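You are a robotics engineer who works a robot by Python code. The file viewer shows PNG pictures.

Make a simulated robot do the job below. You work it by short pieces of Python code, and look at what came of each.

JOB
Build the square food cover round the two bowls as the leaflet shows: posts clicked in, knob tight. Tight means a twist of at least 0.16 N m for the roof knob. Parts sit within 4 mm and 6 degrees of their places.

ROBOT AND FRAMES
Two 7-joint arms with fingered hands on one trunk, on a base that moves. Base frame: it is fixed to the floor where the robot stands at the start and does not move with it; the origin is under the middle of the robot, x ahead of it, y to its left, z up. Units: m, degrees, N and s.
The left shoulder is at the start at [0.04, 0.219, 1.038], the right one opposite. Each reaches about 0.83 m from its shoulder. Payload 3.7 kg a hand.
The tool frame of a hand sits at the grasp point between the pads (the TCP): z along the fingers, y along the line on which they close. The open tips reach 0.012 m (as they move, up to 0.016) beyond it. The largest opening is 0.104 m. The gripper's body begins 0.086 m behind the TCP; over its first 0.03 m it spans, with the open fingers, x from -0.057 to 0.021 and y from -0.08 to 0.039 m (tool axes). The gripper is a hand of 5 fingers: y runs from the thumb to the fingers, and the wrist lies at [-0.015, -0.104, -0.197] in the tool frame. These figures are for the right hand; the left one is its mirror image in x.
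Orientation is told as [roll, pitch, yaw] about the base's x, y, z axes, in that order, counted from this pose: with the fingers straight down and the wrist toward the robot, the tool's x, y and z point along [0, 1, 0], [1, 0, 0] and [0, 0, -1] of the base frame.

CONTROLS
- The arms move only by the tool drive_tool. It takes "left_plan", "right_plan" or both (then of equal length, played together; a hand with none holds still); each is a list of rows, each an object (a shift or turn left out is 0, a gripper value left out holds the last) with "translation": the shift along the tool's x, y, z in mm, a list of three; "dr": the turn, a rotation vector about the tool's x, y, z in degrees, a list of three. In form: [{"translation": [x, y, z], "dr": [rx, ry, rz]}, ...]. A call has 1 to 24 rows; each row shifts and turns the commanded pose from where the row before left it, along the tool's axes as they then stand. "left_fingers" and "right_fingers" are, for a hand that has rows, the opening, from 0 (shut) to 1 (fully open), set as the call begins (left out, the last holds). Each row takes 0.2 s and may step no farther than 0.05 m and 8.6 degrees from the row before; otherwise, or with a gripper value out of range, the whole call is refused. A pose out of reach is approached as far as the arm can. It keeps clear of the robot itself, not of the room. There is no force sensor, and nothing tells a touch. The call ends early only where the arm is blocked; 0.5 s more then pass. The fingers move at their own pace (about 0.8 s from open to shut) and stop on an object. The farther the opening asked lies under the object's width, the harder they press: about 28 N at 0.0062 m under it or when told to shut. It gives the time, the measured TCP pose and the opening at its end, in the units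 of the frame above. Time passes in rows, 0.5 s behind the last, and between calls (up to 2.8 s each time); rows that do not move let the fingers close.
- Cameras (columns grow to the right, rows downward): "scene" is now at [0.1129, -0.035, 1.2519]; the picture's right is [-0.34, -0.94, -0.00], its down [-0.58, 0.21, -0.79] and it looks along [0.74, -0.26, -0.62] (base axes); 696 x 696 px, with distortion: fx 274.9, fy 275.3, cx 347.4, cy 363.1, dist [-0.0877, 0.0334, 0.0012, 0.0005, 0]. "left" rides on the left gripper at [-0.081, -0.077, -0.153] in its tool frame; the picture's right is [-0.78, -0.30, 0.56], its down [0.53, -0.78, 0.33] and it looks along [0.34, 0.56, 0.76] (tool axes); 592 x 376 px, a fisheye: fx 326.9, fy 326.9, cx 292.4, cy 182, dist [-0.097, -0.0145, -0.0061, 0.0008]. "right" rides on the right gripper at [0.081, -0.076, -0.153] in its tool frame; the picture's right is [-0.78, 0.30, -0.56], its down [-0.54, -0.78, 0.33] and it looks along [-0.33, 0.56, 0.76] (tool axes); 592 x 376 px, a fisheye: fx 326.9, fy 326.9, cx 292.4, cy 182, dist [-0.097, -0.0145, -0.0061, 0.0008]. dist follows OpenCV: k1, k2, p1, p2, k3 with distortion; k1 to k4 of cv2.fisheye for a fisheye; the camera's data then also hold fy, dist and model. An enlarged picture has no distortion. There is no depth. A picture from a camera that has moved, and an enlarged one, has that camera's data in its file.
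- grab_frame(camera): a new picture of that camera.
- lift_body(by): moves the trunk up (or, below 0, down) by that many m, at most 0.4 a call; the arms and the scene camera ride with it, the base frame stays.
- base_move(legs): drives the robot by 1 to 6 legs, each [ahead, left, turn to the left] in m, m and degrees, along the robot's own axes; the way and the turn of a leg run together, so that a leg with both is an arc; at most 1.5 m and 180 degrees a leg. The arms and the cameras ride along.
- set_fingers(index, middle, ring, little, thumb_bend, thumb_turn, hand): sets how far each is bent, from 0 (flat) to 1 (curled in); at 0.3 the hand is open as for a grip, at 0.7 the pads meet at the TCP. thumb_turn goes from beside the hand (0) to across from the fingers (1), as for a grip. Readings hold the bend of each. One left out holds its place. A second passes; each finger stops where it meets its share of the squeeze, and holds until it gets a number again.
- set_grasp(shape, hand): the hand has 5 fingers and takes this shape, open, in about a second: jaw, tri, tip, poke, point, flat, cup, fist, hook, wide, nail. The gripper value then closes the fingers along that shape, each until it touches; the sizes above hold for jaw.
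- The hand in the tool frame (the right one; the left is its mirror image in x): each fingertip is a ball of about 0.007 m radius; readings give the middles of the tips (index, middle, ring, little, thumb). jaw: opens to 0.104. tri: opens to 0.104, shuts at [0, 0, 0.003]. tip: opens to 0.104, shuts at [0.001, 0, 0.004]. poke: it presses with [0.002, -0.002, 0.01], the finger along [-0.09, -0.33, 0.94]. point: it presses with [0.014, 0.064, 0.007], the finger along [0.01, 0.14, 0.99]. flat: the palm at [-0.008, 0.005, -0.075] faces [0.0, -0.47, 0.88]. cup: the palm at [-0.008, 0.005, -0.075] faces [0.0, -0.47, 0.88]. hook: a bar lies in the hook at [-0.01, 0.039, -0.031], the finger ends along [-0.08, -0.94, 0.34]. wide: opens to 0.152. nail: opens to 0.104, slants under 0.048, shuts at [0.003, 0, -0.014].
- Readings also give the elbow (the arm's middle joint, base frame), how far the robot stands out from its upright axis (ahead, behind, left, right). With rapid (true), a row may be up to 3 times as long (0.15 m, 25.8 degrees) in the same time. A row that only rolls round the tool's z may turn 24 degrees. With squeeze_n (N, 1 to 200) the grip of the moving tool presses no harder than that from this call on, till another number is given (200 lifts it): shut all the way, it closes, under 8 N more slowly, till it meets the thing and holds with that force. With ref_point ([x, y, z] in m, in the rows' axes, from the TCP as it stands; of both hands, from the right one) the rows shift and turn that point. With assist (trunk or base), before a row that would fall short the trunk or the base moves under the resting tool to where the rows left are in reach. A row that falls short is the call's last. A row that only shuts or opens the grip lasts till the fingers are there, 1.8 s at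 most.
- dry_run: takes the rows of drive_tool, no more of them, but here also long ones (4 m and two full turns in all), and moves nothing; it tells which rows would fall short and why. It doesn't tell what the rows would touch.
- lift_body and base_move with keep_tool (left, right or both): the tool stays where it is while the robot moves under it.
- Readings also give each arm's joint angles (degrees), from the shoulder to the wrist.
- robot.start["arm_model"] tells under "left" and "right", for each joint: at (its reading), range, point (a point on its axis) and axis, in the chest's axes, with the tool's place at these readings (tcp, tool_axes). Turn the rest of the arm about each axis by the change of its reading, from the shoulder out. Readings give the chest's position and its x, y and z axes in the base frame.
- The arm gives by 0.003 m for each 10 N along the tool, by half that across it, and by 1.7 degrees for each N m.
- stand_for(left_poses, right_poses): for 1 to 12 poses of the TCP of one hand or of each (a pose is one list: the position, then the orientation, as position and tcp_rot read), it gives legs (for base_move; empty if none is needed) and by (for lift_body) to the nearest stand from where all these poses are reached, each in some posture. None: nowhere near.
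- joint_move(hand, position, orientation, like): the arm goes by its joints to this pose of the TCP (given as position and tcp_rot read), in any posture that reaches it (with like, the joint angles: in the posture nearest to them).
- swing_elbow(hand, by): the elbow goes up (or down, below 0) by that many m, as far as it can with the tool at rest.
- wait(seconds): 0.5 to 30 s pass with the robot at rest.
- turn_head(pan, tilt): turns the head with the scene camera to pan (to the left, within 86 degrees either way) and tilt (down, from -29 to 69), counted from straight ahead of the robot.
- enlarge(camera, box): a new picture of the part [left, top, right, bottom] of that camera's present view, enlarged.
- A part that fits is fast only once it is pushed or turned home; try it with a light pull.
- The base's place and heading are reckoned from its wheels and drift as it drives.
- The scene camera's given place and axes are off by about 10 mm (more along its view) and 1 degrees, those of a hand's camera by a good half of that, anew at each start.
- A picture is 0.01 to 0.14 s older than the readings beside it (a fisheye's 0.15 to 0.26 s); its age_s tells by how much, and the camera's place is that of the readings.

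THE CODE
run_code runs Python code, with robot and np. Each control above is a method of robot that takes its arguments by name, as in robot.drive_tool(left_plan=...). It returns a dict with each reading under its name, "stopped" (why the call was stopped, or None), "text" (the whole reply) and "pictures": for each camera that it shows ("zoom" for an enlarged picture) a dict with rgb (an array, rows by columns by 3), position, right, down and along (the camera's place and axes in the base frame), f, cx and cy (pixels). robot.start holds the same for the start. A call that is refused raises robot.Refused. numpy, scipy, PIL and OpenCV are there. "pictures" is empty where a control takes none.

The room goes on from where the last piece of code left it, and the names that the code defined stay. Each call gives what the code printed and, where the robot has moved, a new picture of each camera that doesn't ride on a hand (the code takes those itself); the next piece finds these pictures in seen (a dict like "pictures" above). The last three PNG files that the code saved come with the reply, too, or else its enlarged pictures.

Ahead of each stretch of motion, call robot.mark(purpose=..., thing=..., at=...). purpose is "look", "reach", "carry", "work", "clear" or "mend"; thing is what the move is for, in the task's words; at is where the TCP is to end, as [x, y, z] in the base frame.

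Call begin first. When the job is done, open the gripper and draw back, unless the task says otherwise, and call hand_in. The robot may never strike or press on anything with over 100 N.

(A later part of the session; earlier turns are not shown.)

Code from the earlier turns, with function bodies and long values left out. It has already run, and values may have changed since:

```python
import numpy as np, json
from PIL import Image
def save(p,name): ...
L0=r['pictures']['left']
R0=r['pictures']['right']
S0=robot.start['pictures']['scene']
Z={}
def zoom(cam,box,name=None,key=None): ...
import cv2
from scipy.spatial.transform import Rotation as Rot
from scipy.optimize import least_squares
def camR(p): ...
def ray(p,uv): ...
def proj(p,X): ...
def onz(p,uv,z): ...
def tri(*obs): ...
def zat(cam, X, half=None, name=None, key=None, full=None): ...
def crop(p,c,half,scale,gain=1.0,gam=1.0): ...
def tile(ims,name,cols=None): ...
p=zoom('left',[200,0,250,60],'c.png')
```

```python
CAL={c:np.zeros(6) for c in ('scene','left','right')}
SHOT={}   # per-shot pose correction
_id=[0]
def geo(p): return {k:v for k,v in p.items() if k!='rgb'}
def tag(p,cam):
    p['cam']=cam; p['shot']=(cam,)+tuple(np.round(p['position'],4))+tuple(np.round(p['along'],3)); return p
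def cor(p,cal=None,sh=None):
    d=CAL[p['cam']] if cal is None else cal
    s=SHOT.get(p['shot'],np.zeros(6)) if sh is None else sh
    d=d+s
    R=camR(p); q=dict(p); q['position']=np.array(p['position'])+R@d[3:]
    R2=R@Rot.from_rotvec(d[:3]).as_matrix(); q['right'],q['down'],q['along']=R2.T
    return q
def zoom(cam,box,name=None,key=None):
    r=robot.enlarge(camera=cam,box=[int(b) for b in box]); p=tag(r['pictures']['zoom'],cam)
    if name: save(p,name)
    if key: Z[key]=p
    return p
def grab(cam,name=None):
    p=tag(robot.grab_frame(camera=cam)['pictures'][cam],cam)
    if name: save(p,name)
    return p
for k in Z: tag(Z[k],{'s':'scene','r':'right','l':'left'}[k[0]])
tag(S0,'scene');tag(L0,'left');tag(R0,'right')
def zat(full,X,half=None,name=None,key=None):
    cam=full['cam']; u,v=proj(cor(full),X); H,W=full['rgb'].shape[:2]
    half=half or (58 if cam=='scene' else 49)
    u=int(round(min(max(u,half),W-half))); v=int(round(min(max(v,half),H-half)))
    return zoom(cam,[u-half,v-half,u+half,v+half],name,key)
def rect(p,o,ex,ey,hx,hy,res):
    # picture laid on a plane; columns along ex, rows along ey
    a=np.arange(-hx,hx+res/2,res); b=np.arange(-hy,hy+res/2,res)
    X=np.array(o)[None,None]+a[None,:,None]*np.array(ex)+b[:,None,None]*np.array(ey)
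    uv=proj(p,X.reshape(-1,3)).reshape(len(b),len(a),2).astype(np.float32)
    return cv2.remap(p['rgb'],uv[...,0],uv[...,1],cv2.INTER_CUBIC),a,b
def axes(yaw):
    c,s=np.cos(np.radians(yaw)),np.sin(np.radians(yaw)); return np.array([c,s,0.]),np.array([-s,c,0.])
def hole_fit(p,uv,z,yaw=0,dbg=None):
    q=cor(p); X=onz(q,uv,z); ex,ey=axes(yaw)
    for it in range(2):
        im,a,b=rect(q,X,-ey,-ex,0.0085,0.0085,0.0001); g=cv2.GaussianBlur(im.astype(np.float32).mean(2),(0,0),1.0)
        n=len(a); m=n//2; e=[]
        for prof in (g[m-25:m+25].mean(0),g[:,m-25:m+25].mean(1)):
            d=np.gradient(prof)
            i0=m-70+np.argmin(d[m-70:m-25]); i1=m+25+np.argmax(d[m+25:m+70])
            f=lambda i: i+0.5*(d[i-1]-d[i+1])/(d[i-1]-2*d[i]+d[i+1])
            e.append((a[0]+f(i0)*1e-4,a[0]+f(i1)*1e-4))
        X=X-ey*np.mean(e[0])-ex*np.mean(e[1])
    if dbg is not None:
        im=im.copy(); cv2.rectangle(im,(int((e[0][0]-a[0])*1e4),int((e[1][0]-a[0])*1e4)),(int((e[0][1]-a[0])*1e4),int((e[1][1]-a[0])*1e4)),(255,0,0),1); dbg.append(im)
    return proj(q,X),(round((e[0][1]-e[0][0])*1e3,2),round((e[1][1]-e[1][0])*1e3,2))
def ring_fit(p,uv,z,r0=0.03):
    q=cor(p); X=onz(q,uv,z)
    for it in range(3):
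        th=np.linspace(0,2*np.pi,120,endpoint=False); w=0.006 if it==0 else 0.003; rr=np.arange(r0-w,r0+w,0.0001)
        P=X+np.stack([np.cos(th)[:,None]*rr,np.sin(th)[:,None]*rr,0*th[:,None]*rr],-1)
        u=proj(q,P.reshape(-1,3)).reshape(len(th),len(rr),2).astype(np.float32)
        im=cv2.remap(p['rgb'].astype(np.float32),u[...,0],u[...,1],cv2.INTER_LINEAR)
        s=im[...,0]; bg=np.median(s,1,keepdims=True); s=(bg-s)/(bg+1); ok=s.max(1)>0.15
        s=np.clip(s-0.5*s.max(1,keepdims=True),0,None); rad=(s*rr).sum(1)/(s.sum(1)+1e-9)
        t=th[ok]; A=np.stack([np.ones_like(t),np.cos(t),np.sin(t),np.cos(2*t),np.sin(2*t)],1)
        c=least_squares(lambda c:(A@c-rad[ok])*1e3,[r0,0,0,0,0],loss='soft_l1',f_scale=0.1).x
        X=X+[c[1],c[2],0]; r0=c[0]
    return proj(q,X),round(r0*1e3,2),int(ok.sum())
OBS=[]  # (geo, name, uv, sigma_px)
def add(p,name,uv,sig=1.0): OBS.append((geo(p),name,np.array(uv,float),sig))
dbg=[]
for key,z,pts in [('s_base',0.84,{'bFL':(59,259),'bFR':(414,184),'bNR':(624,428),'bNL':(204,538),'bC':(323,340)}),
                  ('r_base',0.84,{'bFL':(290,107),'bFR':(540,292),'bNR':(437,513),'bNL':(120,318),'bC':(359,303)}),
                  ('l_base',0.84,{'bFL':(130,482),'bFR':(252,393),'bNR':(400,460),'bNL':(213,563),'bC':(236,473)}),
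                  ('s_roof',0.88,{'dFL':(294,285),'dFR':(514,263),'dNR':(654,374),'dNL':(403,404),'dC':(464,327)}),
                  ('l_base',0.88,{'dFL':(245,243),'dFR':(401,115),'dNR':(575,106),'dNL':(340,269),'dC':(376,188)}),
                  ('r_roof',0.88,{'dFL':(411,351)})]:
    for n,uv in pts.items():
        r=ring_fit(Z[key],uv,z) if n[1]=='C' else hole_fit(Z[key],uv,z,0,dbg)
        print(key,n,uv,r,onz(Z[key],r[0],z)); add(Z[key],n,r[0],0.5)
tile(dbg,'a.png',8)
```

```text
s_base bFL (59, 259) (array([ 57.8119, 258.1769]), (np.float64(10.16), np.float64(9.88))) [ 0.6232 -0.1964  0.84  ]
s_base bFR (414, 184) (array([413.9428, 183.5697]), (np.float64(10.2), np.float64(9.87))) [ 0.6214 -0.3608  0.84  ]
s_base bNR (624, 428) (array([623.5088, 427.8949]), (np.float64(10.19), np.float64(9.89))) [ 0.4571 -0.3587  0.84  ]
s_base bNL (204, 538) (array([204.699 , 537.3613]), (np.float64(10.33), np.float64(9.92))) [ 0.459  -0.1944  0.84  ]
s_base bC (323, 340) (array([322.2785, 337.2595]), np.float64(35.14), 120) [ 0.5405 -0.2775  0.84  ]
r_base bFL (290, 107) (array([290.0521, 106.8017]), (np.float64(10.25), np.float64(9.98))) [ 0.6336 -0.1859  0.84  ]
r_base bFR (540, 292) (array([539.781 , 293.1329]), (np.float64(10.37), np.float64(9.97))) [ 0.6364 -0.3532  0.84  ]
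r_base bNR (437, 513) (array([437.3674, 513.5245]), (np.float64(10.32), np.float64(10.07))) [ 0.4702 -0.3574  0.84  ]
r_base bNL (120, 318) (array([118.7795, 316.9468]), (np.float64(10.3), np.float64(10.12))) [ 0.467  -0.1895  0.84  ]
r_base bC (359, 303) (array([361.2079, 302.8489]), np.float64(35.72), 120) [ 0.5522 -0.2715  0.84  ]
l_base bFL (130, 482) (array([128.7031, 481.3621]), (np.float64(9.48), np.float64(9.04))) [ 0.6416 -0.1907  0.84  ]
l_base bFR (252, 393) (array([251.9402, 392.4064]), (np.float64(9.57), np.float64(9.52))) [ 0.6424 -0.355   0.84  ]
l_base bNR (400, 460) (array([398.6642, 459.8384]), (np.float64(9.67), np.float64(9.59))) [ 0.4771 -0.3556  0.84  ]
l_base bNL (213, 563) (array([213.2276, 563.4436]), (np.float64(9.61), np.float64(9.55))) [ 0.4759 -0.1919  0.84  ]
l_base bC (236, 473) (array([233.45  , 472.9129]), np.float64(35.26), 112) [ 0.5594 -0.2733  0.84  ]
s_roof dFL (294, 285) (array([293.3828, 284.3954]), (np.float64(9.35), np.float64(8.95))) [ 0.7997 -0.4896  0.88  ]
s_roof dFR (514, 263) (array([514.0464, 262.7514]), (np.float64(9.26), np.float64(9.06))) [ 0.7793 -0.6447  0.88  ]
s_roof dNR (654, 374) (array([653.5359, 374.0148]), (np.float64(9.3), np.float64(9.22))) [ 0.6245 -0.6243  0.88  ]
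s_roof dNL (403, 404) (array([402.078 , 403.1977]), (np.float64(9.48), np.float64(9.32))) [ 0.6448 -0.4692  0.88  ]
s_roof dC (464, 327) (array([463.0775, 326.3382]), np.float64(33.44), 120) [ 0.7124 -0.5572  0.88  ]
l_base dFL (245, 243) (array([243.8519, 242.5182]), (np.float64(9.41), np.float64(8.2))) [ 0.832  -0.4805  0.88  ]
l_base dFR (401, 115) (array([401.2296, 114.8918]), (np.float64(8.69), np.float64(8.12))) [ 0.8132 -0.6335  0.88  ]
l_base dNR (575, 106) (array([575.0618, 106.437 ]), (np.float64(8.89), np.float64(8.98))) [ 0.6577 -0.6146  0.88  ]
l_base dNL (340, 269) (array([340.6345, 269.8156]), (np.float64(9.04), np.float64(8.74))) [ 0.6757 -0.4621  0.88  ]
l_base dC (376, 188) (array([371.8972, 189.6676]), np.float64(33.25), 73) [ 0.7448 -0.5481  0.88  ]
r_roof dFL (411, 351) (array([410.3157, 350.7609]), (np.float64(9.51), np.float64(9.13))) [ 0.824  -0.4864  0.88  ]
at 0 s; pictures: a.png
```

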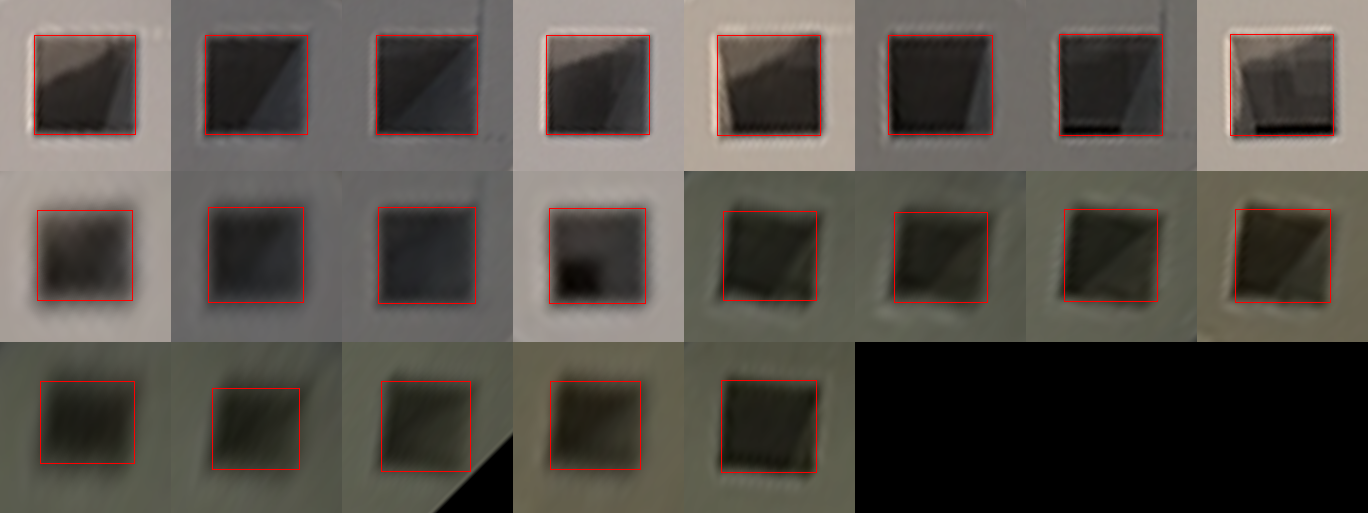

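```python
add(Z['s_roof'],'stud',(163,335),2);add(Z['r_roof'],'stud',(254,264),2);add(Z['l_base'],'stud',(184,319),2)
# top of the near-left post's peg
add(Z['r_posts'],'pN0',(60+729/4,150+291/4),1); add(Z['s_posts'],'pN0',(55+(1435-880)/4,305+133/4),1)
# panel top corners (coarse)
r=zoom('scene',[160,330,330,460],None,'s_panels')
for n,s,l,rr in [('p8f',(571,187),(360,78),(516,478)),('p7f',(514,194),(305,113),(495,459)),('p6f',(457,202),(253,145),(473,440))]:
    add(Z['s_panels'],n,s,2);add(Z['l_panels'],n,l,2);add(Z['r_panels'],n,rr,2)
PL={'b':[0.55,-0.275,0.84,0.],'d':[0.73,-0.555,0.87,-7.]}; SP=[0.164]
SG={'FL':(1,1),'FR':(1,-1),'NR':(-1,-1),'NL':(-1,1),'C':(0,0)}
def platept(pl,n,sp=None):
    sp=sp or SP[0]; ex,ey=axes(pl[3]); s=SG[n]; return np.array(pl[:3])+sp/2*(s[0]*ex+s[1]*ey)
PT={}
def BA(shot_sig=(0.03,0.0002),verbose=True,extra=None):
    cams=list(CAL); shots=sorted({o[0]['shot'] for o in OBS},key=str)
    isplate=lambda n: n[0] in PL and n[1:] in SG
    names=sorted({o[1] for o in OBS if not isplate(o[1])}); pls=sorted({o[1][0] for o in OBS if isplate(o[1])})
    for n in names:
        if n not in PT: PT[n]=tri(*[(cor(o[0]),o[2]) for o in OBS if o[1]==n])[0]
    x0=np.concatenate([CAL[c] for c in cams]+[SHOT.get(s,np.zeros(6)) for s in shots]+[np.array(PL[k])*[1,1,1,0.01] for k in pls]+[SP]+[PT[n] for n in names])
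    # precomputed rays in the given camera frames
    pre=[]
    for g,n,uv,sg in OBS:
        R=camR(g); d=R.T@ray(g,uv)[1]; d2=R.T@ray(g,uv+[0.5,0.5])[1]; pre.append((R,np.array(g['position']),d,np.linalg.norm(d2-d)/0.707*sg))
    def unpack(x):
        i=0; c={};s={};p={};t={}
        for k in cams: c[k]=x[i:i+6]; i+=6
        for k in shots: s[k]=x[i:i+6]; i+=6
        for k in pls: p[k]=x[i:i+4]*[1,1,1,100]; i+=4
        sp=x[i]; i+=1
        for k in names: t[k]=x[i:i+3]; i+=3
        return c,s,p,sp,t
    Rs=np.array([a[0] for a in pre]);Ps=np.array([a[1] for a in pre]);Ds=np.array([a[2] for a in pre]);Sg=np.array([a[3] for a in pre])
    def f(x,rep=False):
        c,s,p,sp,t=unpack(x)
        X=np.array([platept(p[n[0]],n[1:],sp) if isplate(n) else t[n] for g,n,_,_ in OBS])
        D=np.array([c[g['cam']]+s[g['shot']] for g,_,_,_ in OBS])
        v=np.einsum('nji,nj->ni',Rs,X-Ps)-D[:,3:]
        v=Rot.from_rotvec(D[:,:3]).inv().apply(v); L=np.linalg.norm(v,axis=1); e=v/L[:,None]-Ds
        if rep: return np.linalg.norm(e,axis=1)*L*1000
        r=[(e/Sg[:,None]).ravel()]
        for k in cams:
            sc=1 if k=='scene' else 0.6
            r.append(c[k]/(np.array([np.radians(0.8)]*3+[0.007,0.007,0.011])*sc))
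        for k in shots: r.append(s[k]/np.array([np.radians(shot_sig[0])]*3+[shot_sig[1]]*3))
        if extra: r.append(extra(c,s,p,sp,t))
        return np.concatenate(r)
    so=least_squares(f,x0,x_scale=1e-3,loss='soft_l1',f_scale=2.0)
    c,s,p,sp,t=unpack(so.x); CAL.update(c); SHOT.update(s); PL.update({k:list(v) for k,v in p.items()}); SP[0]=sp; PT.update(t)
    sd=np.sqrt(np.diag(np.linalg.inv(so.jac.T@so.jac))); cs,ss,ps,sps,ts=unpack(sd)
    if verbose:
        for k in cams: print(k,np.degrees(c[k][:3]).round(2),(c[k][3:]*1e3).round(1),'+-',np.degrees(cs[k][:3]).round(2),(cs[k][3:]*1e3).round(1))
        for k in pls: print(k,p[k],'+-',ps[k])
        print('spacing',round(sp,5),round(sps,5),'cost',round(so.cost,1),'n',len(OBS))
        e=f(so.x,True); print('worst',[(OBS[i][0]['cam'],OBS[i][1],round(float(e[i]),2)) for i in np.argsort(-e)[:8]],'median mm',np.median(e).round(2))
BA(); print(PT)
```

```text
scene [-0.  -1.1 -0.8] [ 3.1 -4.6 -2.1] +- [0.08 0.27 0.22] [3.8 4.1 5.8]
left [-0.31  0.41 -0.09] [-2.9  0.3 -1.3] +- [0.22 0.2  0.27] [3.6 3.1 5.1]
right [-0.07  0.79  0.51] [-1.4  2.1  6.7] +- [0.22 0.16 0.27] [3.5 3.5 4.3]
b [ 0.5658 -0.2809  0.8261  0.6398] +- [0.0091 0.0046 0.0119 0.3418]
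d [ 0.785  -0.5957  0.8479 -6.1739] +- [0.0151 0.0123 0.0114 0.3498]
spacing 0.17187 0.00463 cost 7.4 n 40
worst [('left', 'stud', 1.45), ('scene', 'p7f', 0.46), ('scene', 'stud', 0.4), ('right', 'p8f', 0.4), ('left', 'p7f', 0.39), ('left', 'p6f', 0.35), ('scene', 'p6f', 0.34), ('left', 'dFL', 0.3)] median mm 0.13
{'p6f': array([ 0.6374, -0.0238,  0.8804]), 'p7f': array([ 0.6327, -0.0562,  0.8818]), 'p8f': array([ 0.6294, -0.0886,  0.8817]), 'pN0': array([ 0.4344, -0.4194,  0.8947]), 'stud': array([ 0.8093, -0.385 ,  0.8642])}
at 0 s; pictures: 021_zoom.png
```

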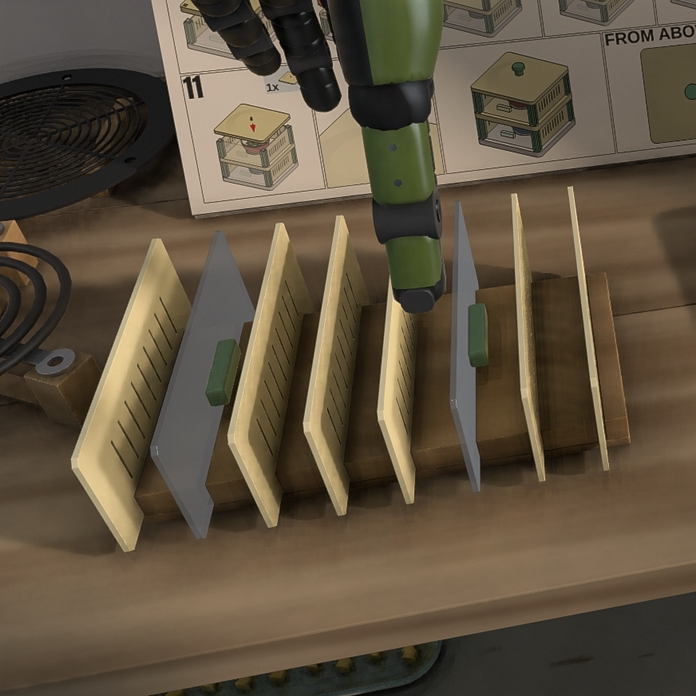

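```python
RB=np.array([[0,1,0],[1,0,0],[0,0,-1.]]).T
def RT(rpy): return Rot.from_euler('xyz',rpy,degrees=True).as_matrix()@RB
def rpy_of(R): return Rot.from_matrix(R@RB.T).as_euler('xyz',degrees=True)
ST=dict(robot.start)
CMD={h:(np.array(ST[h+'_position'],float),RT(ST[h+'_tcp_rot'])) for h in('left','right')}
def upd(r):
    ST.update({k:v for k,v in r.items() if k not in('pictures',)}); return r
def meas(h): return np.array(ST[h+'_position'],float),RT(ST[h+'_tcp_rot'])
def resync(h): CMD[h]=meas(h)
def asR(o): 
    o=np.array(o,float); return o if o.shape==(3,3) else RT(o)
def path(h,wps,step=0.04,rstep=7.5,n=None,blend=0.03,ease=True,start=None):
    # poses along waypoints [(pos,ori)], corners rounded, eased speed
    p0,R0_=start or CMD[h]; P=[p0];Rs=[R0_]
    for w in wps:
        P.append(np.array(w[0],float)); Rs.append(asR(w[1]) if len(w)>1 and w[1] is not None else Rs[-1])
    dp=[];dr=[]
    for i in range(len(P)-1):
        rv=Rot.from_matrix(Rs[i].T@Rs[i+1]).as_rotvec()
        m=max(2,int(np.ceil(max(np.linalg.norm(P[i+1]-P[i])/0.001,np.degrees(np.linalg.norm(rv))/0.2))))
        for t in np.arange(m)/m: dp.append(P[i]+t*(P[i+1]-P[i])); dr.append(Rs[i]@Rot.from_rotvec(rv*t).as_matrix())
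    dp.append(P[-1]);dr.append(Rs[-1]); dp=np.array(dp)
    k=int(blend*1000/2)
    if len(wps)>1 and k>0:
        o=dp.copy()
        for i in range(len(dp)):
            kk=min(k,i,len(dp)-1-i); o[i]=dp[i-kk:i+kk+1].mean(0)
        dp=o
    rr=Rot.from_matrix(np.array(dr)); da=np.degrees((rr[:-1].inv()*rr[1:]).magnitude())
    s=np.concatenate([[0],np.cumsum(np.maximum(np.linalg.norm(np.diff(dp,axis=0),axis=1)/step,da/rstep)+1e-9)])
    L=s[-1]
    if n is None: n=max(1,int(np.ceil(L+(1.0 if ease and L>1 else 0)-1e-6)))
    w=np.ones(n)
    if ease and n>2: w[0]=w[-1]=0.5
    t=np.cumsum(w)/w.sum()*L; out=[]
    for x in t:
        j=float(np.interp(x,s,np.arange(len(s)))); i=min(int(j),len(s)-2); f=j-i
        out.append((dp[i]*(1-f)+dp[i+1]*f, dr[i]@Rot.from_rotvec(f*Rot.from_matrix(dr[i].T@dr[i+1]).as_rotvec()).as_matrix()))
    return out
def rows_of(h,poses,start=None):
    p,R=start or CMD[h]; rows=[]
    for q,S in poses:
        rows.append({'translation':[float(v) for v in R.T@(q-p)*1000],'dr':[float(v) for v in np.degrees(Rot.from_matrix(R.T@S).as_rotvec())]}); p,R=q,S
    return rows
def show(h):
    p,R=meas(h); c,S=CMD[h]
    print(f"t={ST['clock']} {h} pos",p,'rot',ST[h+'_tcp_rot'],'gap',ST[h+'_finger_gap'],'| meas-cmd mm',((p-c)*1e3).round(1),'deg',np.degrees(Rot.from_matrix(R@S.T).as_rotvec()).round(2),'stopped',ST['stopped'])
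def play(plans,fing={},quiet=False,**kw):
    n=max(len(v) for v in plans.values())
    for i in range(0,n,24):
        a={}
        for h,ps in plans.items():
            ps=(list(ps)+[ps[-1]]*(n-len(ps)))[i:i+24]; a[h+'_plan']=rows_of(h,ps)
            if fing.get(h) is not None: a[h+'_fingers']=float(fing[h])
        r=upd(robot.drive_tool(**a,**kw))
        for h,ps in plans.items(): CMD[h]=(list(ps)+[ps[-1]]*(n-len(ps)))[i:i+24][-1]
        if r['stopped']:
            print('STOPPED',r['stopped']); print(r['text']); break
    if not quiet:
        for h in plans: show(h)
    return r
def go(h,wps,f=None,quiet=False,kw={},**k): return play({h:path(h,wps,**k)},{h:f},quiet,**kw)
def dry(h,wps,start=None):
    ps=[(np.array(w[0],float),asR(w[1])) for w in wps]
    r=robot.dry_run(**{h+'_plan':rows_of(h,ps)}); print(r['text']); return r
dry('right',[([0.434,-0.42,0.95],[0,0,0]),([0.434,-0.42,0.87],[0,0,0]),([0.434,-0.42,0.96],[0,0,0]),([0.652,-0.366,0.96],[0,0,0]),([0.652,-0.366,0.88],[0,0,0]),([0.652,-0.194,0.96],[0,0,0]),([0.652,-0.194,0.88],[0,0,0]),([0.48,-0.194,0.88],[0,0,0])])
zoom('scene',[500,240,696,436],'a.png','s_sill'); zoom('right',[330,200,506,376],'b.png','r_sill')
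zoom('scene',[385,260,501,376],'c.png','s_deck')
```

```text
right hand would fall short: row 6, 7 (row 6: joint 1, 2 at its end (1 is at the shoulder); short by 0.017 m and 0.0 degrees; another posture of the arm reaches the last pose; with assist the robot looks for a place from which the rows are in reach)
right fingertips at the last pose, as now bent (base frame): [[0.537, -0.187, 0.879], [0.538, -0.204, 0.878], [0.538, -0.221, 0.882], [0.536, -0.236, 0.901], [0.42, -0.193, 0.88]]
at 0 s; pictures: scene, a.png, b.png, c.png
```

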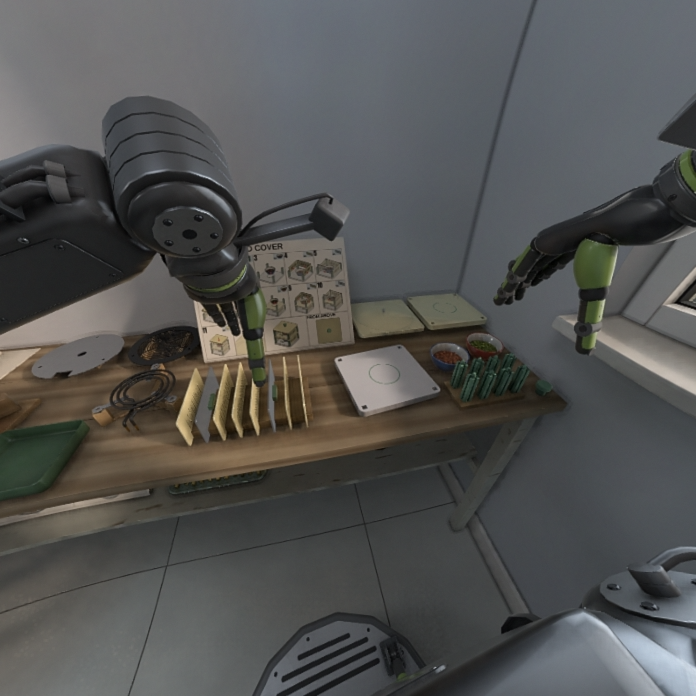

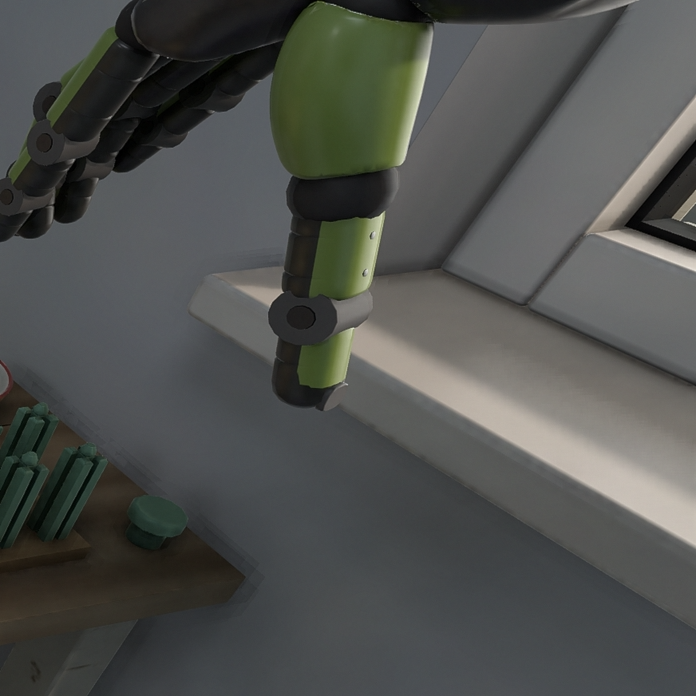

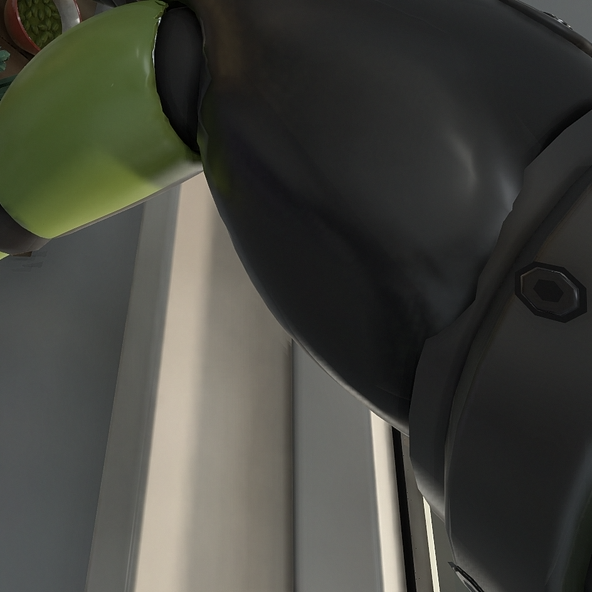

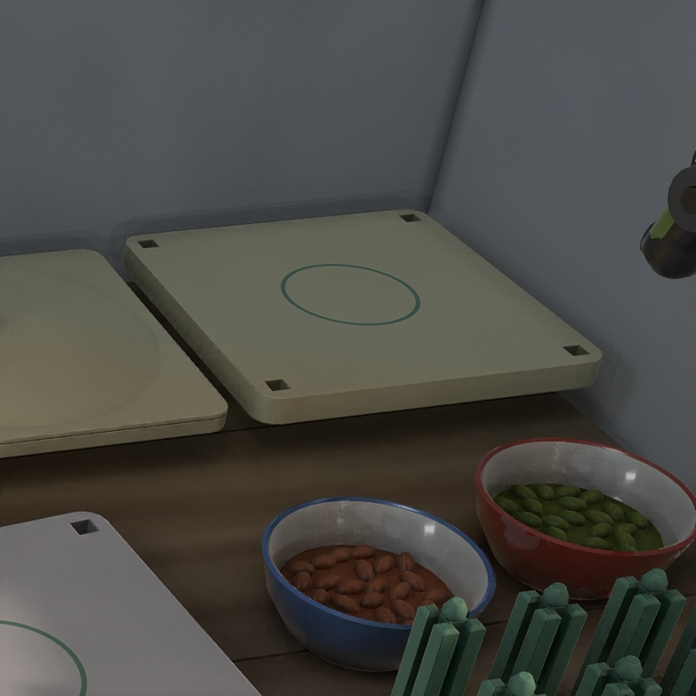

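```python
s=cor(S0); zt=0.811
for n,uv in [('table NR corner',(567,402)),('table front',(0,509)),('table front',(300,455)),('table back',(100,334))]: print(n,onz(s,uv,zt))
for n,uv in [('base front',(345,613)),('base l',(262,680)),('base r',(420,655))]: print(n,onz(s,uv,0.2),onz(s,uv,0.3))
for n,uv in [('leg foot',(455,531)),('wall foot',(470,530)),('wall foot',(515,612)),('wall foot',(440,465))]: print(n,onz(s,uv,0.0))
q=cor(Z['s_sill'])
o,d=ray(q,(243,578)); print('corner',onz(q,(243,578),zt))
# sill edge: planes from two cameras
def plane(p,a,b):
    o,d1=ray(p,a);_,d2=ray(p,b); n=np.cross(d1,d2); return o,n/np.linalg.norm(n)
o2,n2=plane(cor(Z['r_sill']),(182,180),(135,590))
for uv in [(208,277),(696,548)]:
    o,d=ray(q,uv); print('sill top edge',o+d*((o2-o)@n2)/(d@n2))
print('knob',onz(cor(Z['s_posts']),(598,403),zt+0.022))
print('shelf edge',[onz(s,(200,515),z) for z in (0.25,0.4,0.5)])
AM=robot.start['arm_model']
def fk(h,qd):
    m=AM[h]; T=np.eye(4); pts=[]
    for i in range(7):
        a=np.array(m['axis'][i]);a/=np.linalg.norm(a); pt=np.array(m['point'][i]); pts.append(T[:3,:3]@pt+T[:3,3])
        R=Rot.from_rotvec(a*np.radians(qd[i]-m['at'][i])).as_matrix(); M=np.eye(4);M[:3,:3]=R;M[:3,3]=pt-R@pt; T=T@M
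    return T[:3,:3]@np.array(m['tcp'])+T[:3,3],T[:3,:3]@np.array(m['tool_axes']).T,np.array(pts)
def ik(h,p,R,q0,chest=None,w=1e-4):
    chest=np.array(ST['chest position']) if chest is None else np.array(chest)
    rg=np.array(AM[h]['range']); q0=np.clip(q0,rg[:,0]+2.1,rg[:,1]-2.1); R=asR(R)
    def f(q):
        a,B,_=fk(h,q); return np.concatenate([(a+chest-p)*10,Rot.from_matrix(B@R.T).as_rotvec()*2,(q-q0)*w])
    so=least_squares(f,q0,bounds=(rg[:,0]+2,rg[:,1]-2)); r=so.fun
    return so.x,np.linalg.norm(r[:3])*100,np.degrees(np.linalg.norm(r[3:6])/2),fk(h,so.x)[2]+chest
print(fk('right',ST['right_joint angles']))
```

```text
table NR corner [ 0.3539 -0.6495  0.811 ]
table front [0.4689 0.4357 0.811 ]
table front [ 0.417  -0.0449  0.811 ]
table back [1.0504 0.499  0.811 ]
base front [ 0.2588 -0.076   0.2   ] [ 0.245  -0.0724  0.3   ]
base l [0.205  0.1668 0.2   ] [0.1963 0.1474 0.3   ]
base r [ 0.1138 -0.2429  0.2   ] [ 0.1137 -0.2235  0.3   ]
leg foot [ 0.3914 -0.6084  0.    ]
wall foot [ 0.373  -0.6716  0.    ]
wall foot [ 0.098  -0.6525  0.    ]
wall foot [ 0.6853 -0.7202  0.    ]
corner [ 0.3498 -0.6444  0.811 ]
sill top edge [ 0.4622 -0.6416  0.976 ]
sill top edge [ 0.211  -0.6037  0.9841]
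knob [ 0.4012 -0.6162  0.833 ]
shelf edge [array([0.6628, 0.3379, 0.25  ]), array([0.5809, 0.2818, 0.4   ]), array([0.5263, 0.2444, 0.5   ])]
(array([ 0.3013, -0.3349,  0.0658]), array([[-0.0001,  1.    , -0.0014],
       [ 1.    ,  0.0001, -0.0034],
       [-0.0033, -0.0014, -1.    ]]), array([[ 0.0395, -0.1489,  0.0009],
       [ 0.0395, -0.2174,  0.001 ],
       [ 0.0282, -0.308 ,  0.0279],
       [ 0.0144, -0.5164,  0.1059],
       [ 0.0761, -0.4729,  0.1648],
       [ 0.1972, -0.3492,  0.2632],
       [ 0.2302, -0.3493,  0.2193]]))
at 0 s; pictures: none, as the robot has not moved
```

```python
T=[('start',[0.303,-0.338,1.10],[0,0,0]),('look',[0.42,-0.38,1.0],[0,0,0]),('post',[0.434,-0.42,0.87],[0,0,0]),('post4',[0.425,-0.555,0.87],[0,0,0]),('FR',[0.652,-0.366,0.88],[0,0,0]),('FL',[0.652,-0.194,0.88],[0,0,0]),('FLhi',[0.652,-0.194,1.0],[0,0,0]),('NL',[0.48,-0.194,0.88],[0,0,0]),('pan8',[0.55,-0.08,0.87],[0,0,84]),('pan1',[0.57,0.15,0.87],[0,0,84]),('side',[0.566,-0.366,0.88],[0,0,90])]
q=np.array([100,50,-70,100,0,-90,0.])
for q0 in ([100,50,-70,110,-60,90,-140],[100,50,-70,110,100,-90,40]):
    q=np.array(q0,float)
    for n,p,o in T:
        q,ep,er,pts=ik('right',np.array(p),o,q); print(n,q.round(0),round(ep,1),round(er,1),'elbow',pts[3].round(3))
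    print()
print(robot.stand_for(right_poses=[p+o for n,p,o in T[1:]]))
```

```text
start [ 118.   80.  -57.  122.  -78.  112. -136.] 0.0 0.0 elbow [ 0.101 -0.528  1.083]
look [ 102.   83.  -70.  115.  -95.   87. -148.] 0.0 0.0 elbow [ 0.097 -0.531  1.057]
post [  89.   91.  -83.  115. -104.   62. -152.] 0.0 0.0 elbow [ 0.056 -0.537  1.04 ]
post4 [  33.  101.  -38.   99.  -90.   48. -170.] 9.0 5.9 elbow [ 0.026 -0.532  1.089]
FR [  76.   45.  -55.   66. -119.   72. -165.] 0.0 0.0 elbow [ 0.271 -0.433  0.993]
FL [  78.   31.  -60.   75. -129.   79. -143.] 0.0 0.0 elbow [ 0.317 -0.367  0.987]
FLhi [  91.   27.  -57.   67. -125.   89. -149.] 0.0 0.0 elbow [ 0.332 -0.346  1.053]
NL [  70.   50.  -58.  121. -126.   93. -121.] 0.0 0.0 elbow [ 0.247 -0.453  0.976]
pan8 [ 129.   25. -145.  107.  -93.    5. -170.] 35.0 24.9 elbow [ 0.28  -0.34   1.208]
pan1 [ 105.    3. -110.   78.  -90.   32. -170.] 31.9 21.4 elbow [ 0.349 -0.219  1.113]
side [ 125.   60. -145.  107. -129.   14. -170.] 78.7 49.2 elbow [ 0.187 -0.489  1.119]

start [ 117.   79.  -56.  122.  102. -112.   44.] 0.0 0.0 elbow [ 0.101 -0.528  1.083]
look [101.  83. -69. 115.  85. -87.  32.] 0.0 0.0 elbow [ 0.097 -0.531  1.056]
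post [ 88.  91. -82. 115.  76. -62.  28.] 0.0 0.0 elbow [ 0.056 -0.537  1.04 ]
post4 [ 89.  95. -84.  93.  92. -58.  -3.] 0.0 0.0 elbow [ 0.03  -0.537  1.041]
FR [ 93.  49. -88.  66.  78. -60.  19.] 0.0 0.0 elbow [ 0.263 -0.446  1.051]
FL [ 94.  35. -90.  75.  68. -66.  45.] 0.0 0.0 elbow [ 0.312 -0.383  1.059]
FLhi [105.  31. -86.  67.  75. -76.  37.] 0.0 0.0 elbow [ 0.313 -0.364  1.113]
NL [ 96.  55. -89. 121.  62. -78.  68.] 0.0 0.0 elbow [ 0.238 -0.467  1.059]
pan8 [ 79.  28. -65.  73. 100. -78. -43.] 0.0 0.0 elbow [ 0.325 -0.353  0.993]
pan1 [ 87. -11. -69.  33.  95. -71. -44.] 0.0 0.0 elbow [ 0.348 -0.139  1.028]
side [  86.   39.  -62.   32.  104. -104.  -91.] 0.0 0.0 elbow [ 0.299 -0.404  1.03 ]

{'stopped': None, 'text': 'legs: [[0.075, 0.0, 0.0], [0.0, 0.0, 15.0]]\nby: -0.1', 'legs': [[0.075, 0.0, 0.0], [0.0, 0.0, 15.0]], 'by': -0.1, 'pictures': {}}
at 0 s; pictures: scene
```

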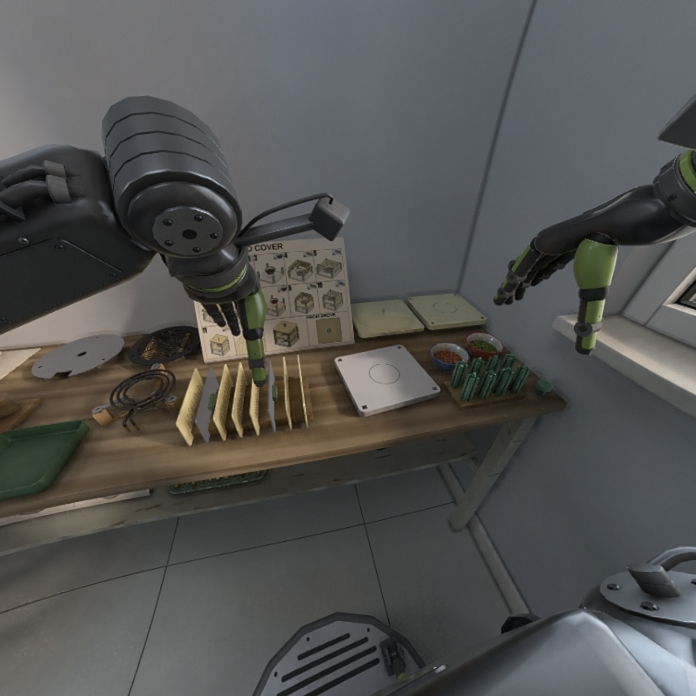

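```python
def edgeR(yaw,down):
    # fingers pointing along yaw, pitched down, thumb on top
    ex,ey=axes(yaw); a=np.radians(down); z=ex*np.cos(a)-np.array([0,0,1.])*np.sin(a); y=-ex*np.sin(a)-np.array([0,0,1.])*np.cos(a)
    return np.array([np.cross(y,z),y,z]).T
T=[('look',[0.45,-0.38,1.0],RT([0,0,0])),('post',[0.434,-0.42,0.87],RT([0,0,-6])),('post4',[0.425,-0.555,0.87],RT([0,0,-6])),('FR',[0.652,-0.366,0.88],RT([0,0,0])),('FLhi',[0.652,-0.194,1.03],RT([0,0,0])),('NL',[0.48,-0.194,0.88],RT([0,0,0])),('NLhi',[0.48,-0.194,1.03],RT([0,0,0])),('pan8',[0.55,-0.08,0.87],RT([0,0,84])),('pan1',[0.57,0.15,0.87],RT([0,0,84])),('side',[0.566,-0.366,0.88],RT([0,0,90])),('sidehi',[0.566,-0.366,1.04],RT([0,0,90])),('deck',[0.70,-0.585,0.84],edgeR(-6,15)),('deckpl',[0.48,-0.28,0.92],edgeR(0,15)),('roofpl',[0.48,-0.28,1.0],edgeR(0,15))]
def test(dx,dy,th,dz):
    print('stand',dx,dy,th,dz); q=np.array([90,50,-70,110,90,-90,40.]); Rz=Rot.from_euler('z',th,degrees=True).as_matrix(); o=np.array([dx,dy,dz])
    for n,p,R in T:
        q0=q if not n.startswith(('deck','roof')) else np.array([50,30,-30,70,90,-60,-90.])
        qq,ep,er,pts=ik('right',Rz.T@(np.array(p)-o),Rz.T@R,q0); 
        if not n.startswith(('deck','roof')): q=qq
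        print('  ',n,qq.round(0),round(ep,1),round(er,1),'elbow',(Rz@pts[3]+o).round(3))
test(0.06,0.03,0,0); test(0.06,0.02,10,0.0); test(0.06,0.02,10,0.08)
```

```text
stand 0.06 0.03 0 0
   look [ 96.  90. -63. 116.  88. -86.  26.] 0.0 0.0 elbow [ 0.118 -0.506  1.049]
   post [ 87. 103. -82. 123.  77. -61.  29.] 0.0 0.0 elbow [ 0.047 -0.502  1.044]
   post4 [ 90. 106. -85.  98.  92. -58.  -2.] 0.0 0.0 elbow [ 0.033 -0.5    1.04 ]
   FR [ 93.  62. -87.  82.  77. -61.  22.] 0.0 0.0 elbow [ 0.266 -0.46   1.048]
   FLhi [110.  42. -85.  82.  78. -82.  41.] 0.0 0.0 elbow [ 0.336 -0.384  1.125]
   NL [ 99.  66. -91. 133.  63. -79.  70.] 0.0 0.0 elbow [ 0.245 -0.471  1.06 ]
   NLhi [115.  60. -79. 121.  86. -94.  61.] 0.0 0.0 elbow [ 0.257 -0.454  1.117]
   pan8 [ 80.  41. -70.  92. 104. -73. -37.] 0.0 0.0 elbow [ 0.349 -0.385  1.001]
   pan1 [ 86.   5. -76.  68.  96. -66. -25.] 0.0 0.0 elbow [ 0.418 -0.199  1.018]
   side [  82.   55.  -64.   56.  113. -101.  -84.] 0.0 0.0 elbow [ 0.295 -0.44   1.018]
   sidehi [ 113.   46.  -92.   37.  128. -113.  -84.] 0.0 0.0 elbow [ 0.316 -0.404  1.13 ]
   deck [  94.   65. -109.   61.   90.  -38. -170.] 11.6 6.7 elbow [ 0.25  -0.47   1.043]
   deckpl [  32.   74.  -16.  142.   63.  -89. -126.] 3.4 0.9 elbow [ 0.166 -0.493  0.97 ]
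   roofpl [  62.   73.  -28.  138.   77.  -99. -125.] 0.0 0.0 elbow [ 0.197 -0.49   1.006]
stand 0.06 0.02 10 0.0
   look [102. 105. -64. 122.  91. -90.  26.] 0.0 0.0 elbow [ 0.129 -0.506  1.034]
   post [ 98. 120. -88. 128.  77. -66.  26.] 0.0 0.0 elbow [ 0.048 -0.493  1.018]
   post4 [103. 122. -89. 103.  89. -66.  -4.] 0.0 0.0 elbow [ 0.041 -0.49   1.005]
   FR [ 98.  79. -92.  92.  76. -62.  26.] 0.0 0.0 elbow [ 0.272 -0.477  1.049]
   FLhi [114.  56. -89.  92.  78. -85.  46.] 0.0 0.0 elbow [ 0.357 -0.404  1.119]
   NL [105.  80. -96. 141.  64. -82.  73.] 0.0 0.0 elbow [ 0.264 -0.48   1.056]
   NLhi [123.  71. -82. 128.  88. -99.  64.] 0.0 0.0 elbow [ 0.287 -0.461  1.106]
   pan8 [ 84.  57. -77. 102. 108. -67. -33.] 0.0 0.0 elbow [ 0.368 -0.408  1.024]
   pan1 [ 89.  19. -83.  79.  98. -61. -16.] 0.0 0.0 elbow [ 0.454 -0.221  1.034]
   side [ 85.  75. -75.  69. 122. -95. -82.] 0.0 0.0 elbow [ 0.291 -0.467  1.034]
   sidehi [ 115.   65.  -87.   54.  124. -113.  -74.] 0.0 0.0 elbow [ 0.321 -0.44   1.104]
   deck [ 111.   82. -126.   69.   90.  -38. -170.] 8.0 5.1 elbow [ 0.253 -0.485  1.05 ]
   deckpl [  26.  117.  -25.  142.   80.  -51. -120.] 20.5 5.9 elbow [ 0.144 -0.477  1.171]
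   roofpl [  48.  103.  -19.  142.   89.  -80. -123.] 5.6 1.8 elbow [ 0.156 -0.501  1.096]
stand 0.06 0.02 10 0.08
   look [ 96. 113. -77. 128.  84. -73.  27.] 0.0 0.0 elbow [ 0.086 -0.502  1.111]
   post [  94.  121. -103.  127.   64.  -50.   31.] 0.0 0.0 elbow [ 0.046 -0.493  1.104]
   post4 [ 101.  123. -103.  102.   87.  -50.   -5.] 0.0 0.0 elbow [ 0.035 -0.488  1.084]
   FR [  96.   78. -104.   92.   72.  -48.   31.] 0.0 0.0 elbow [ 0.274 -0.476  1.122]
   FLhi [112.  59. -99. 100.  74. -74.  52.] 0.0 0.0 elbow [ 0.348 -0.419  1.182]
   NL [  98.   79. -109.  141.   45.  -73.   81.] 0.0 0.0 elbow [ 0.269 -0.479  1.122]
   NLhi [118.  77. -92. 137.  78. -89.  69.] 0.0 0.0 elbow [ 0.271 -0.475  1.16 ]
   pan8 [ 78.  57. -84. 101. 105. -56. -37.] 0.0 0.0 elbow [ 0.364 -0.409  1.082]
   pan1 [ 83.  20. -88.  79.  95. -52. -19.] 0.0 0.0 elbow [ 0.452 -0.222  1.08 ]
   side [ 76.  75. -79.  69. 125. -85. -90.] 0.0 0.0 elbow [ 0.288 -0.468  1.097]
   sidehi [  96.   71.  -74.   64.  120. -105.  -76.] 0.0 0.0 elbow [ 0.306 -0.458  1.136]
   deck [  80.   79. -105.   64.   90.  -28. -170.] 8.4 5.1 elbow [ 0.269 -0.478  1.099]
   deckpl [ -4. 123. -26. 142.  40. -33. -86.] 24.8 5.5 elbow [ 0.213 -0.449  1.284]
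   roofpl [  26.  117.  -25.  142.   80.  -51. -120.] 20.5 5.9 elbow [ 0.144 -0.477  1.251]
at 0 s; pictures: none, as the robot has not moved
```

```python
def sweep(h,p,R,chest=None,sw=np.arange(-30,131,10),seeds=None):
    # swivel 0 = elbow straight down, 90 = out to the side
    chest=np.array(ST['chest position']) if chest is None else np.array(chest)
    rg=np.array(AM[h]['range']); sgn=1 if h=='right' else -1
    S=np.array(AM[h]['point'][1])+chest; W=p+R@np.array([-0.015*sgn,-0.104,-0.197]); u=W-S; d=np.linalg.norm(u); u/=d
    a=np.array([0,0,-1.]);a-=u*(a@u);a/=np.linalg.norm(a); b=np.cross(a,u)*sgn
    out={}
    for br,q0 in (('B',[30,20,0,90,60,-60,0]),('A',[30,20,0,90,-60,60,0])):
        q=np.array(q0,float); res=[]
        for s_ in sw:
            e=a*np.cos(np.radians(s_))+b*np.sin(np.radians(s_))
            def f(q):
                x,B,pts=fk(h,q); v=pts[3]+chest-S; v=v-u*(v@u); v/=np.linalg.norm(v)
                return np.concatenate([(x+chest-p)*10,Rot.from_matrix(B@R.T).as_rotvec(),(v-e)])
            lo=np.array([-400,-400,-400,1,-400,-179 if br=='B' else 0,-400]);hi=np.array([400,400,400,170,400,0 if br=='B' else 179,400])
            so=least_squares(f,q,bounds=(lo,hi),max_nfev=40); q=so.x; qq=(q+180)%360-180
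            mg=np.minimum(qq-rg[:,0],rg[:,1]-qq)
            res.append((s_,qq,mg.min() if so.cost<1e-4 else -99,int(mg.argmin())+1,fk(h,q)[2][3]+chest))
        out[br]=res
    return d,out
def sw_print(n,p,R,off=(0,0,0),sw=np.arange(0,121,15)):
    d,o=sweep('right',np.array(p,float),R,np.array(ST['chest position'])+off,sw)
    for br in 'BA': print(f'{n:8s} d={d:.3f} {br}',' '.join(f'{s}:{m:.0f}(j{j})' for s,q,m,j,e in o[br]))
    return o
for off in [(0.03,0.03,0.04)]:
    for n,p,R in T: o=sw_print(n,p,R,off)
print([ (s,e.round(3)) for s,q,m,j,e in o['B']])
```

```text
look     d=0.364 B 0:-19(j6) 15:-11(j6) 30:-1(j6) 45:11(j6) 60:23(j6) 75:29(j4) 90:29(j4) 105:29(j4) 120:22(j2)
look     d=0.364 A 0:-19(j6) 15:-11(j6) 30:-1(j6) 45:11(j6) 60:16(j7) 75:19(j7) 90:19(j7) 105:18(j7) 120:14(j7)
post     d=0.349 B 0:-2(j6) 15:4(j6) 30:13(j6) 45:23(j6) 60:26(j4) 75:26(j4) 90:-16(j1) 105:-84(j1) 120:-106(j1)
post     d=0.349 A 0:-2(j6) 15:-2(j7) 30:-4(j7) 45:5(j7) 60:12(j7) 75:18(j7) 90:-16(j1) 105:-84(j1) 120:-106(j1)
post4    d=0.446 B 0:6(j6) 15:12(j6) 30:20(j6) 45:30(j6) 60:41(j6) 75:26(j1) 90:-18(j1) 105:-69(j1) 120:-97(j1)
post4    d=0.446 A 0:6(j6) 15:12(j6) 30:8(j7) 45:2(j7) 60:-3(j7) 75:-6(j7) 90:-18(j1) 105:-69(j1) 120:-97(j1)
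FR       d=0.515 B 0:22(j6) 15:25(j6) 30:30(j6) 45:36(j6) 60:43(j6) 75:51(j6) 90:57(j3) 105:33(j3) 120:11(j3)
FR       d=0.515 A 0:-3(j5) 15:0(j7) 30:-8(j7) 45:-2(j7) 60:4(j7) 75:9(j7) 90:12(j7) 105:13(j7) 120:11(j3)
FLhi     d=0.501 B 0:4(j6) 15:6(j6) 30:9(j6) 45:15(j6) 60:23(j6) 75:31(j6) 90:41(j6) 105:37(j3) 120:20(j3)
FLhi     d=0.501 A 0:-14(j5) 15:0(j5) 30:9(j6) 45:15(j6) 60:23(j6) 75:29(j7) 90:32(j7) 105:33(j7) 120:20(j3)
NL       d=0.306 B 0:-6(j6) 15:-4(j6) 30:2(j6) 45:9(j6) 60:16(j4) 75:16(j4) 90:16(j4) 105:16(j4) 120:4(j3)
NL       d=0.306 A 0:-13(j5) 15:-4(j6) 30:2(j6) 45:9(j6) 60:16(j4) 75:16(j4) 90:16(j4) 105:16(j4) 120:4(j3)
NLhi     d=0.341 B 0:-28(j6) 15:-24(j6) 30:-16(j6) 45:-6(j6) 60:6(j6) 75:19(j6) 90:24(j4) 105:24(j4) 120:6(j3)
NLhi     d=0.341 A 0:-28(j6) 15:-24(j6) 30:-16(j6) 45:-6(j6) 60:6(j6) 75:19(j6) 90:24(j4) 105:24(j4) 120:6(j3)
pan8     d=0.484 B 0:-4(j6) 15:4(j6) 30:13(j6) 45:23(j6) 60:33(j6) 75:43(j6) 90:49(j5) 105:34(j5) 120:17(j5)
pan8     d=0.484 A 0:-4(j6) 15:4(j6) 30:13(j6) 45:23(j6) 60:33(j6) 75:35(j7) 90:39(j7) 105:38(j3) 120:20(j3)
pan1     d=0.555 B 0:1(j2) 15:8(j2) 30:14(j2) 45:19(j2) 60:22(j2) 75:25(j2) 90:25(j2) 105:25(j2) 120:21(j5)
pan1     d=0.555 A 0:1(j2) 15:8(j2) 30:14(j2) 45:19(j2) 60:22(j2) 75:25(j2) 90:25(j2) 105:25(j2) 120:22(j2)
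side     d=0.583 B 0:-10(j6) 15:-6(j6) 30:-1(j6) 45:5(j6) 60:11(j6) 75:16(j6) 90:21(j6) 105:24(j5) 120:9(j5)
side     d=0.583 A 0:-10(j6) 15:-6(j6) 30:-1(j6) 45:5(j6) 60:11(j6) 75:16(j6) 90:21(j6) 105:25(j6) 120:18(j3)
sidehi   d=0.604 B 0:-14(j6) 15:-12(j6) 30:-9(j6) 45:-5(j6) 60:-2(j6) 75:1(j6) 90:4(j6) 105:6(j6) 120:5(j5)
sidehi   d=0.604 A 0:-14(j6) 15:-12(j6) 30:-9(j6) 45:-5(j6) 60:-2(j6) 75:1(j6) 90:4(j6) 105:6(j6) 120:8(j6)
deck     d=0.599 B 0:27(j7) 15:23(j7) 30:20(j7) 45:17(j7) 60:15(j7) 75:14(j7) 90:14(j7) 105:16(j7) 120:20(j7)
deck     d=0.599 A 0:5(j5) 15:18(j5) 30:28(j4) 45:28(j4) 60:28(j4) 75:28(j4) 90:28(j4) 105:28(j4) 120:27(j3)
deckpl   d=0.258 B 0:-10(j6) 15:-6(j6) 30:2(j6) 45:6(j4) 60:6(j4) 75:6(j4) 90:6(j4) 105:-2(j3) 120:-21(j3)
deckpl   d=0.258 A 0:-10(j6) 15:-6(j6) 30:2(j6) 45:6(j4) 60:6(j4) 75:6(j4) 90:6(j4) 105:-2(j3) 120:-21(j3)
roofpl   d=0.268 B 0:-26(j6) 15:-20(j6) 30:-10(j6) 45:2(j6) 60:8(j4) 75:8(j4) 90:8(j4) 105:-7(j3) 120:-22(j3)
roofpl   d=0.268 A 0:-26(j6) 15:-20(j6) 30:-10(j6) 45:2(j6) 60:8(j4) 75:8(j4) 90:8(j4) 105:-7(j3) 120:-22(j3)
[(np.int64(0), array([ 0.292, -0.257,  0.86 ])), (np.int64(15), array([ 0.268, -0.324,  0.868])), (np.int64(30), array([ 0.242, -0.385,  0.895])), (np.int64(45), array([ 0.213, -0.436,  0.936])), (np.int64(60), array([ 0.186, -0.472,  0.991])), (np.int64(75), array([ 0.16 , -0.493,  1.054])), (np.int64(90), array([ 0.138, -0.496,  1.122])), (np.int64(105), array([ 0.122, -0.482,  1.19 ])), (np.int64(120), array([ 0.113, -0.45 ,  1.254]))]
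at 0 s; pictures: none, as the robot has not moved
```

```python
ch=np.array(ST['chest position'])+[0.05,0.04,0]
d,o=sweep('right',np.array([0.47,-0.37,1.03]),RT([0,0,-3]),ch,np.arange(45,91,15))
for s_,q,m,j,e in o['B']: print(s_,q.round(0),m,e)
qa=np.array(ST['right_joint angles']); qb=o['B'][2][1]
for t in np.linspace(0,1,11):
    p,R,pts=fk('right',qa+t*(qb-qa)); print(round(t,1),'tcp',(p+ch).round(3),'cam',(p+ch+R@[0.081,-0.076,-0.153]).round(3),'wrist',(pts[5]+ch).round(3),'elbow',(pts[3]+ch).round(3))
```

```text
45 [  61.   68.  -12.  109.   73. -110.   25.] 5.2205016653919785 [ 0.2088 -0.4713  0.9963]
60 [ 79.  78. -38. 109.  82. -97.  28.] 17.50573606213726 [ 0.1676 -0.4875  1.0388]
75 [ 149.   82. -117.  109.   90.  -85.   29.] 21.163096098122367 [ 0.1313 -0.4902  1.0883]
90 [-176.   72. -160.  109.   98.  -72.   28.] -110.2407039315928 [ 0.1026 -0.4793  1.1415]
0.0 tcp [ 0.352 -0.297  1.102] cam [ 0.277 -0.215  1.255] wrist [ 0.248 -0.311  1.3  ] elbow [ 0.065 -0.478  1.142]
0.1 tcp [ 0.359 -0.223  1.135] cam [ 0.285 -0.24   1.308] wrist [ 0.249 -0.342  1.289] elbow [ 0.055 -0.484  1.121]
0.2 tcp [ 0.362 -0.183  1.213] cam [ 0.3   -0.3    1.347] wrist [ 0.254 -0.368  1.275] elbow [ 0.053 -0.489  1.099]
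0.3 tcp [ 0.371 -0.198  1.305] cam [ 0.326 -0.376  1.348] wrist [ 0.263 -0.388  1.26 ] elbow [ 0.057 -0.492  1.079]
0.4 tcp [ 0.398 -0.261  1.372] cam [ 0.361 -0.435  1.306] wrist [ 0.276 -0.401  1.246] elbow [ 0.066 -0.495  1.064]
0.5 tcp [ 0.445 -0.343  1.385] cam [ 0.392 -0.452  1.24 ] wrist [ 0.293 -0.406  1.234] elbow [ 0.08  -0.496  1.053]
0.6 tcp [ 0.501 -0.408  1.343] cam [ 0.408 -0.427  1.18 ] wrist [ 0.311 -0.405  1.225] elbow [ 0.095 -0.497  1.049]
0.7 tcp [ 0.546 -0.436  1.262] cam [ 0.406 -0.379  1.147] wrist [ 0.329 -0.4    1.221] elbow [ 0.109 -0.496  1.052]
0.8 tcp [ 0.558 -0.428  1.167] cam [ 0.397 -0.332  1.146] wrist [ 0.344 -0.392  1.22 ] elbow [ 0.121 -0.495  1.06 ]
0.9 tcp [ 0.531 -0.4    1.084] cam [ 0.393 -0.299  1.164] wrist [ 0.357 -0.384  1.223] elbow [ 0.129 -0.493  1.072]
1.0 tcp [ 0.47 -0.37  1.03] cam [ 0.398 -0.285  1.183] wrist [ 0.365 -0.379  1.227] elbow [ 0.131 -0.49   1.088]
at 0 s; pictures: none, as the robot has not moved
```

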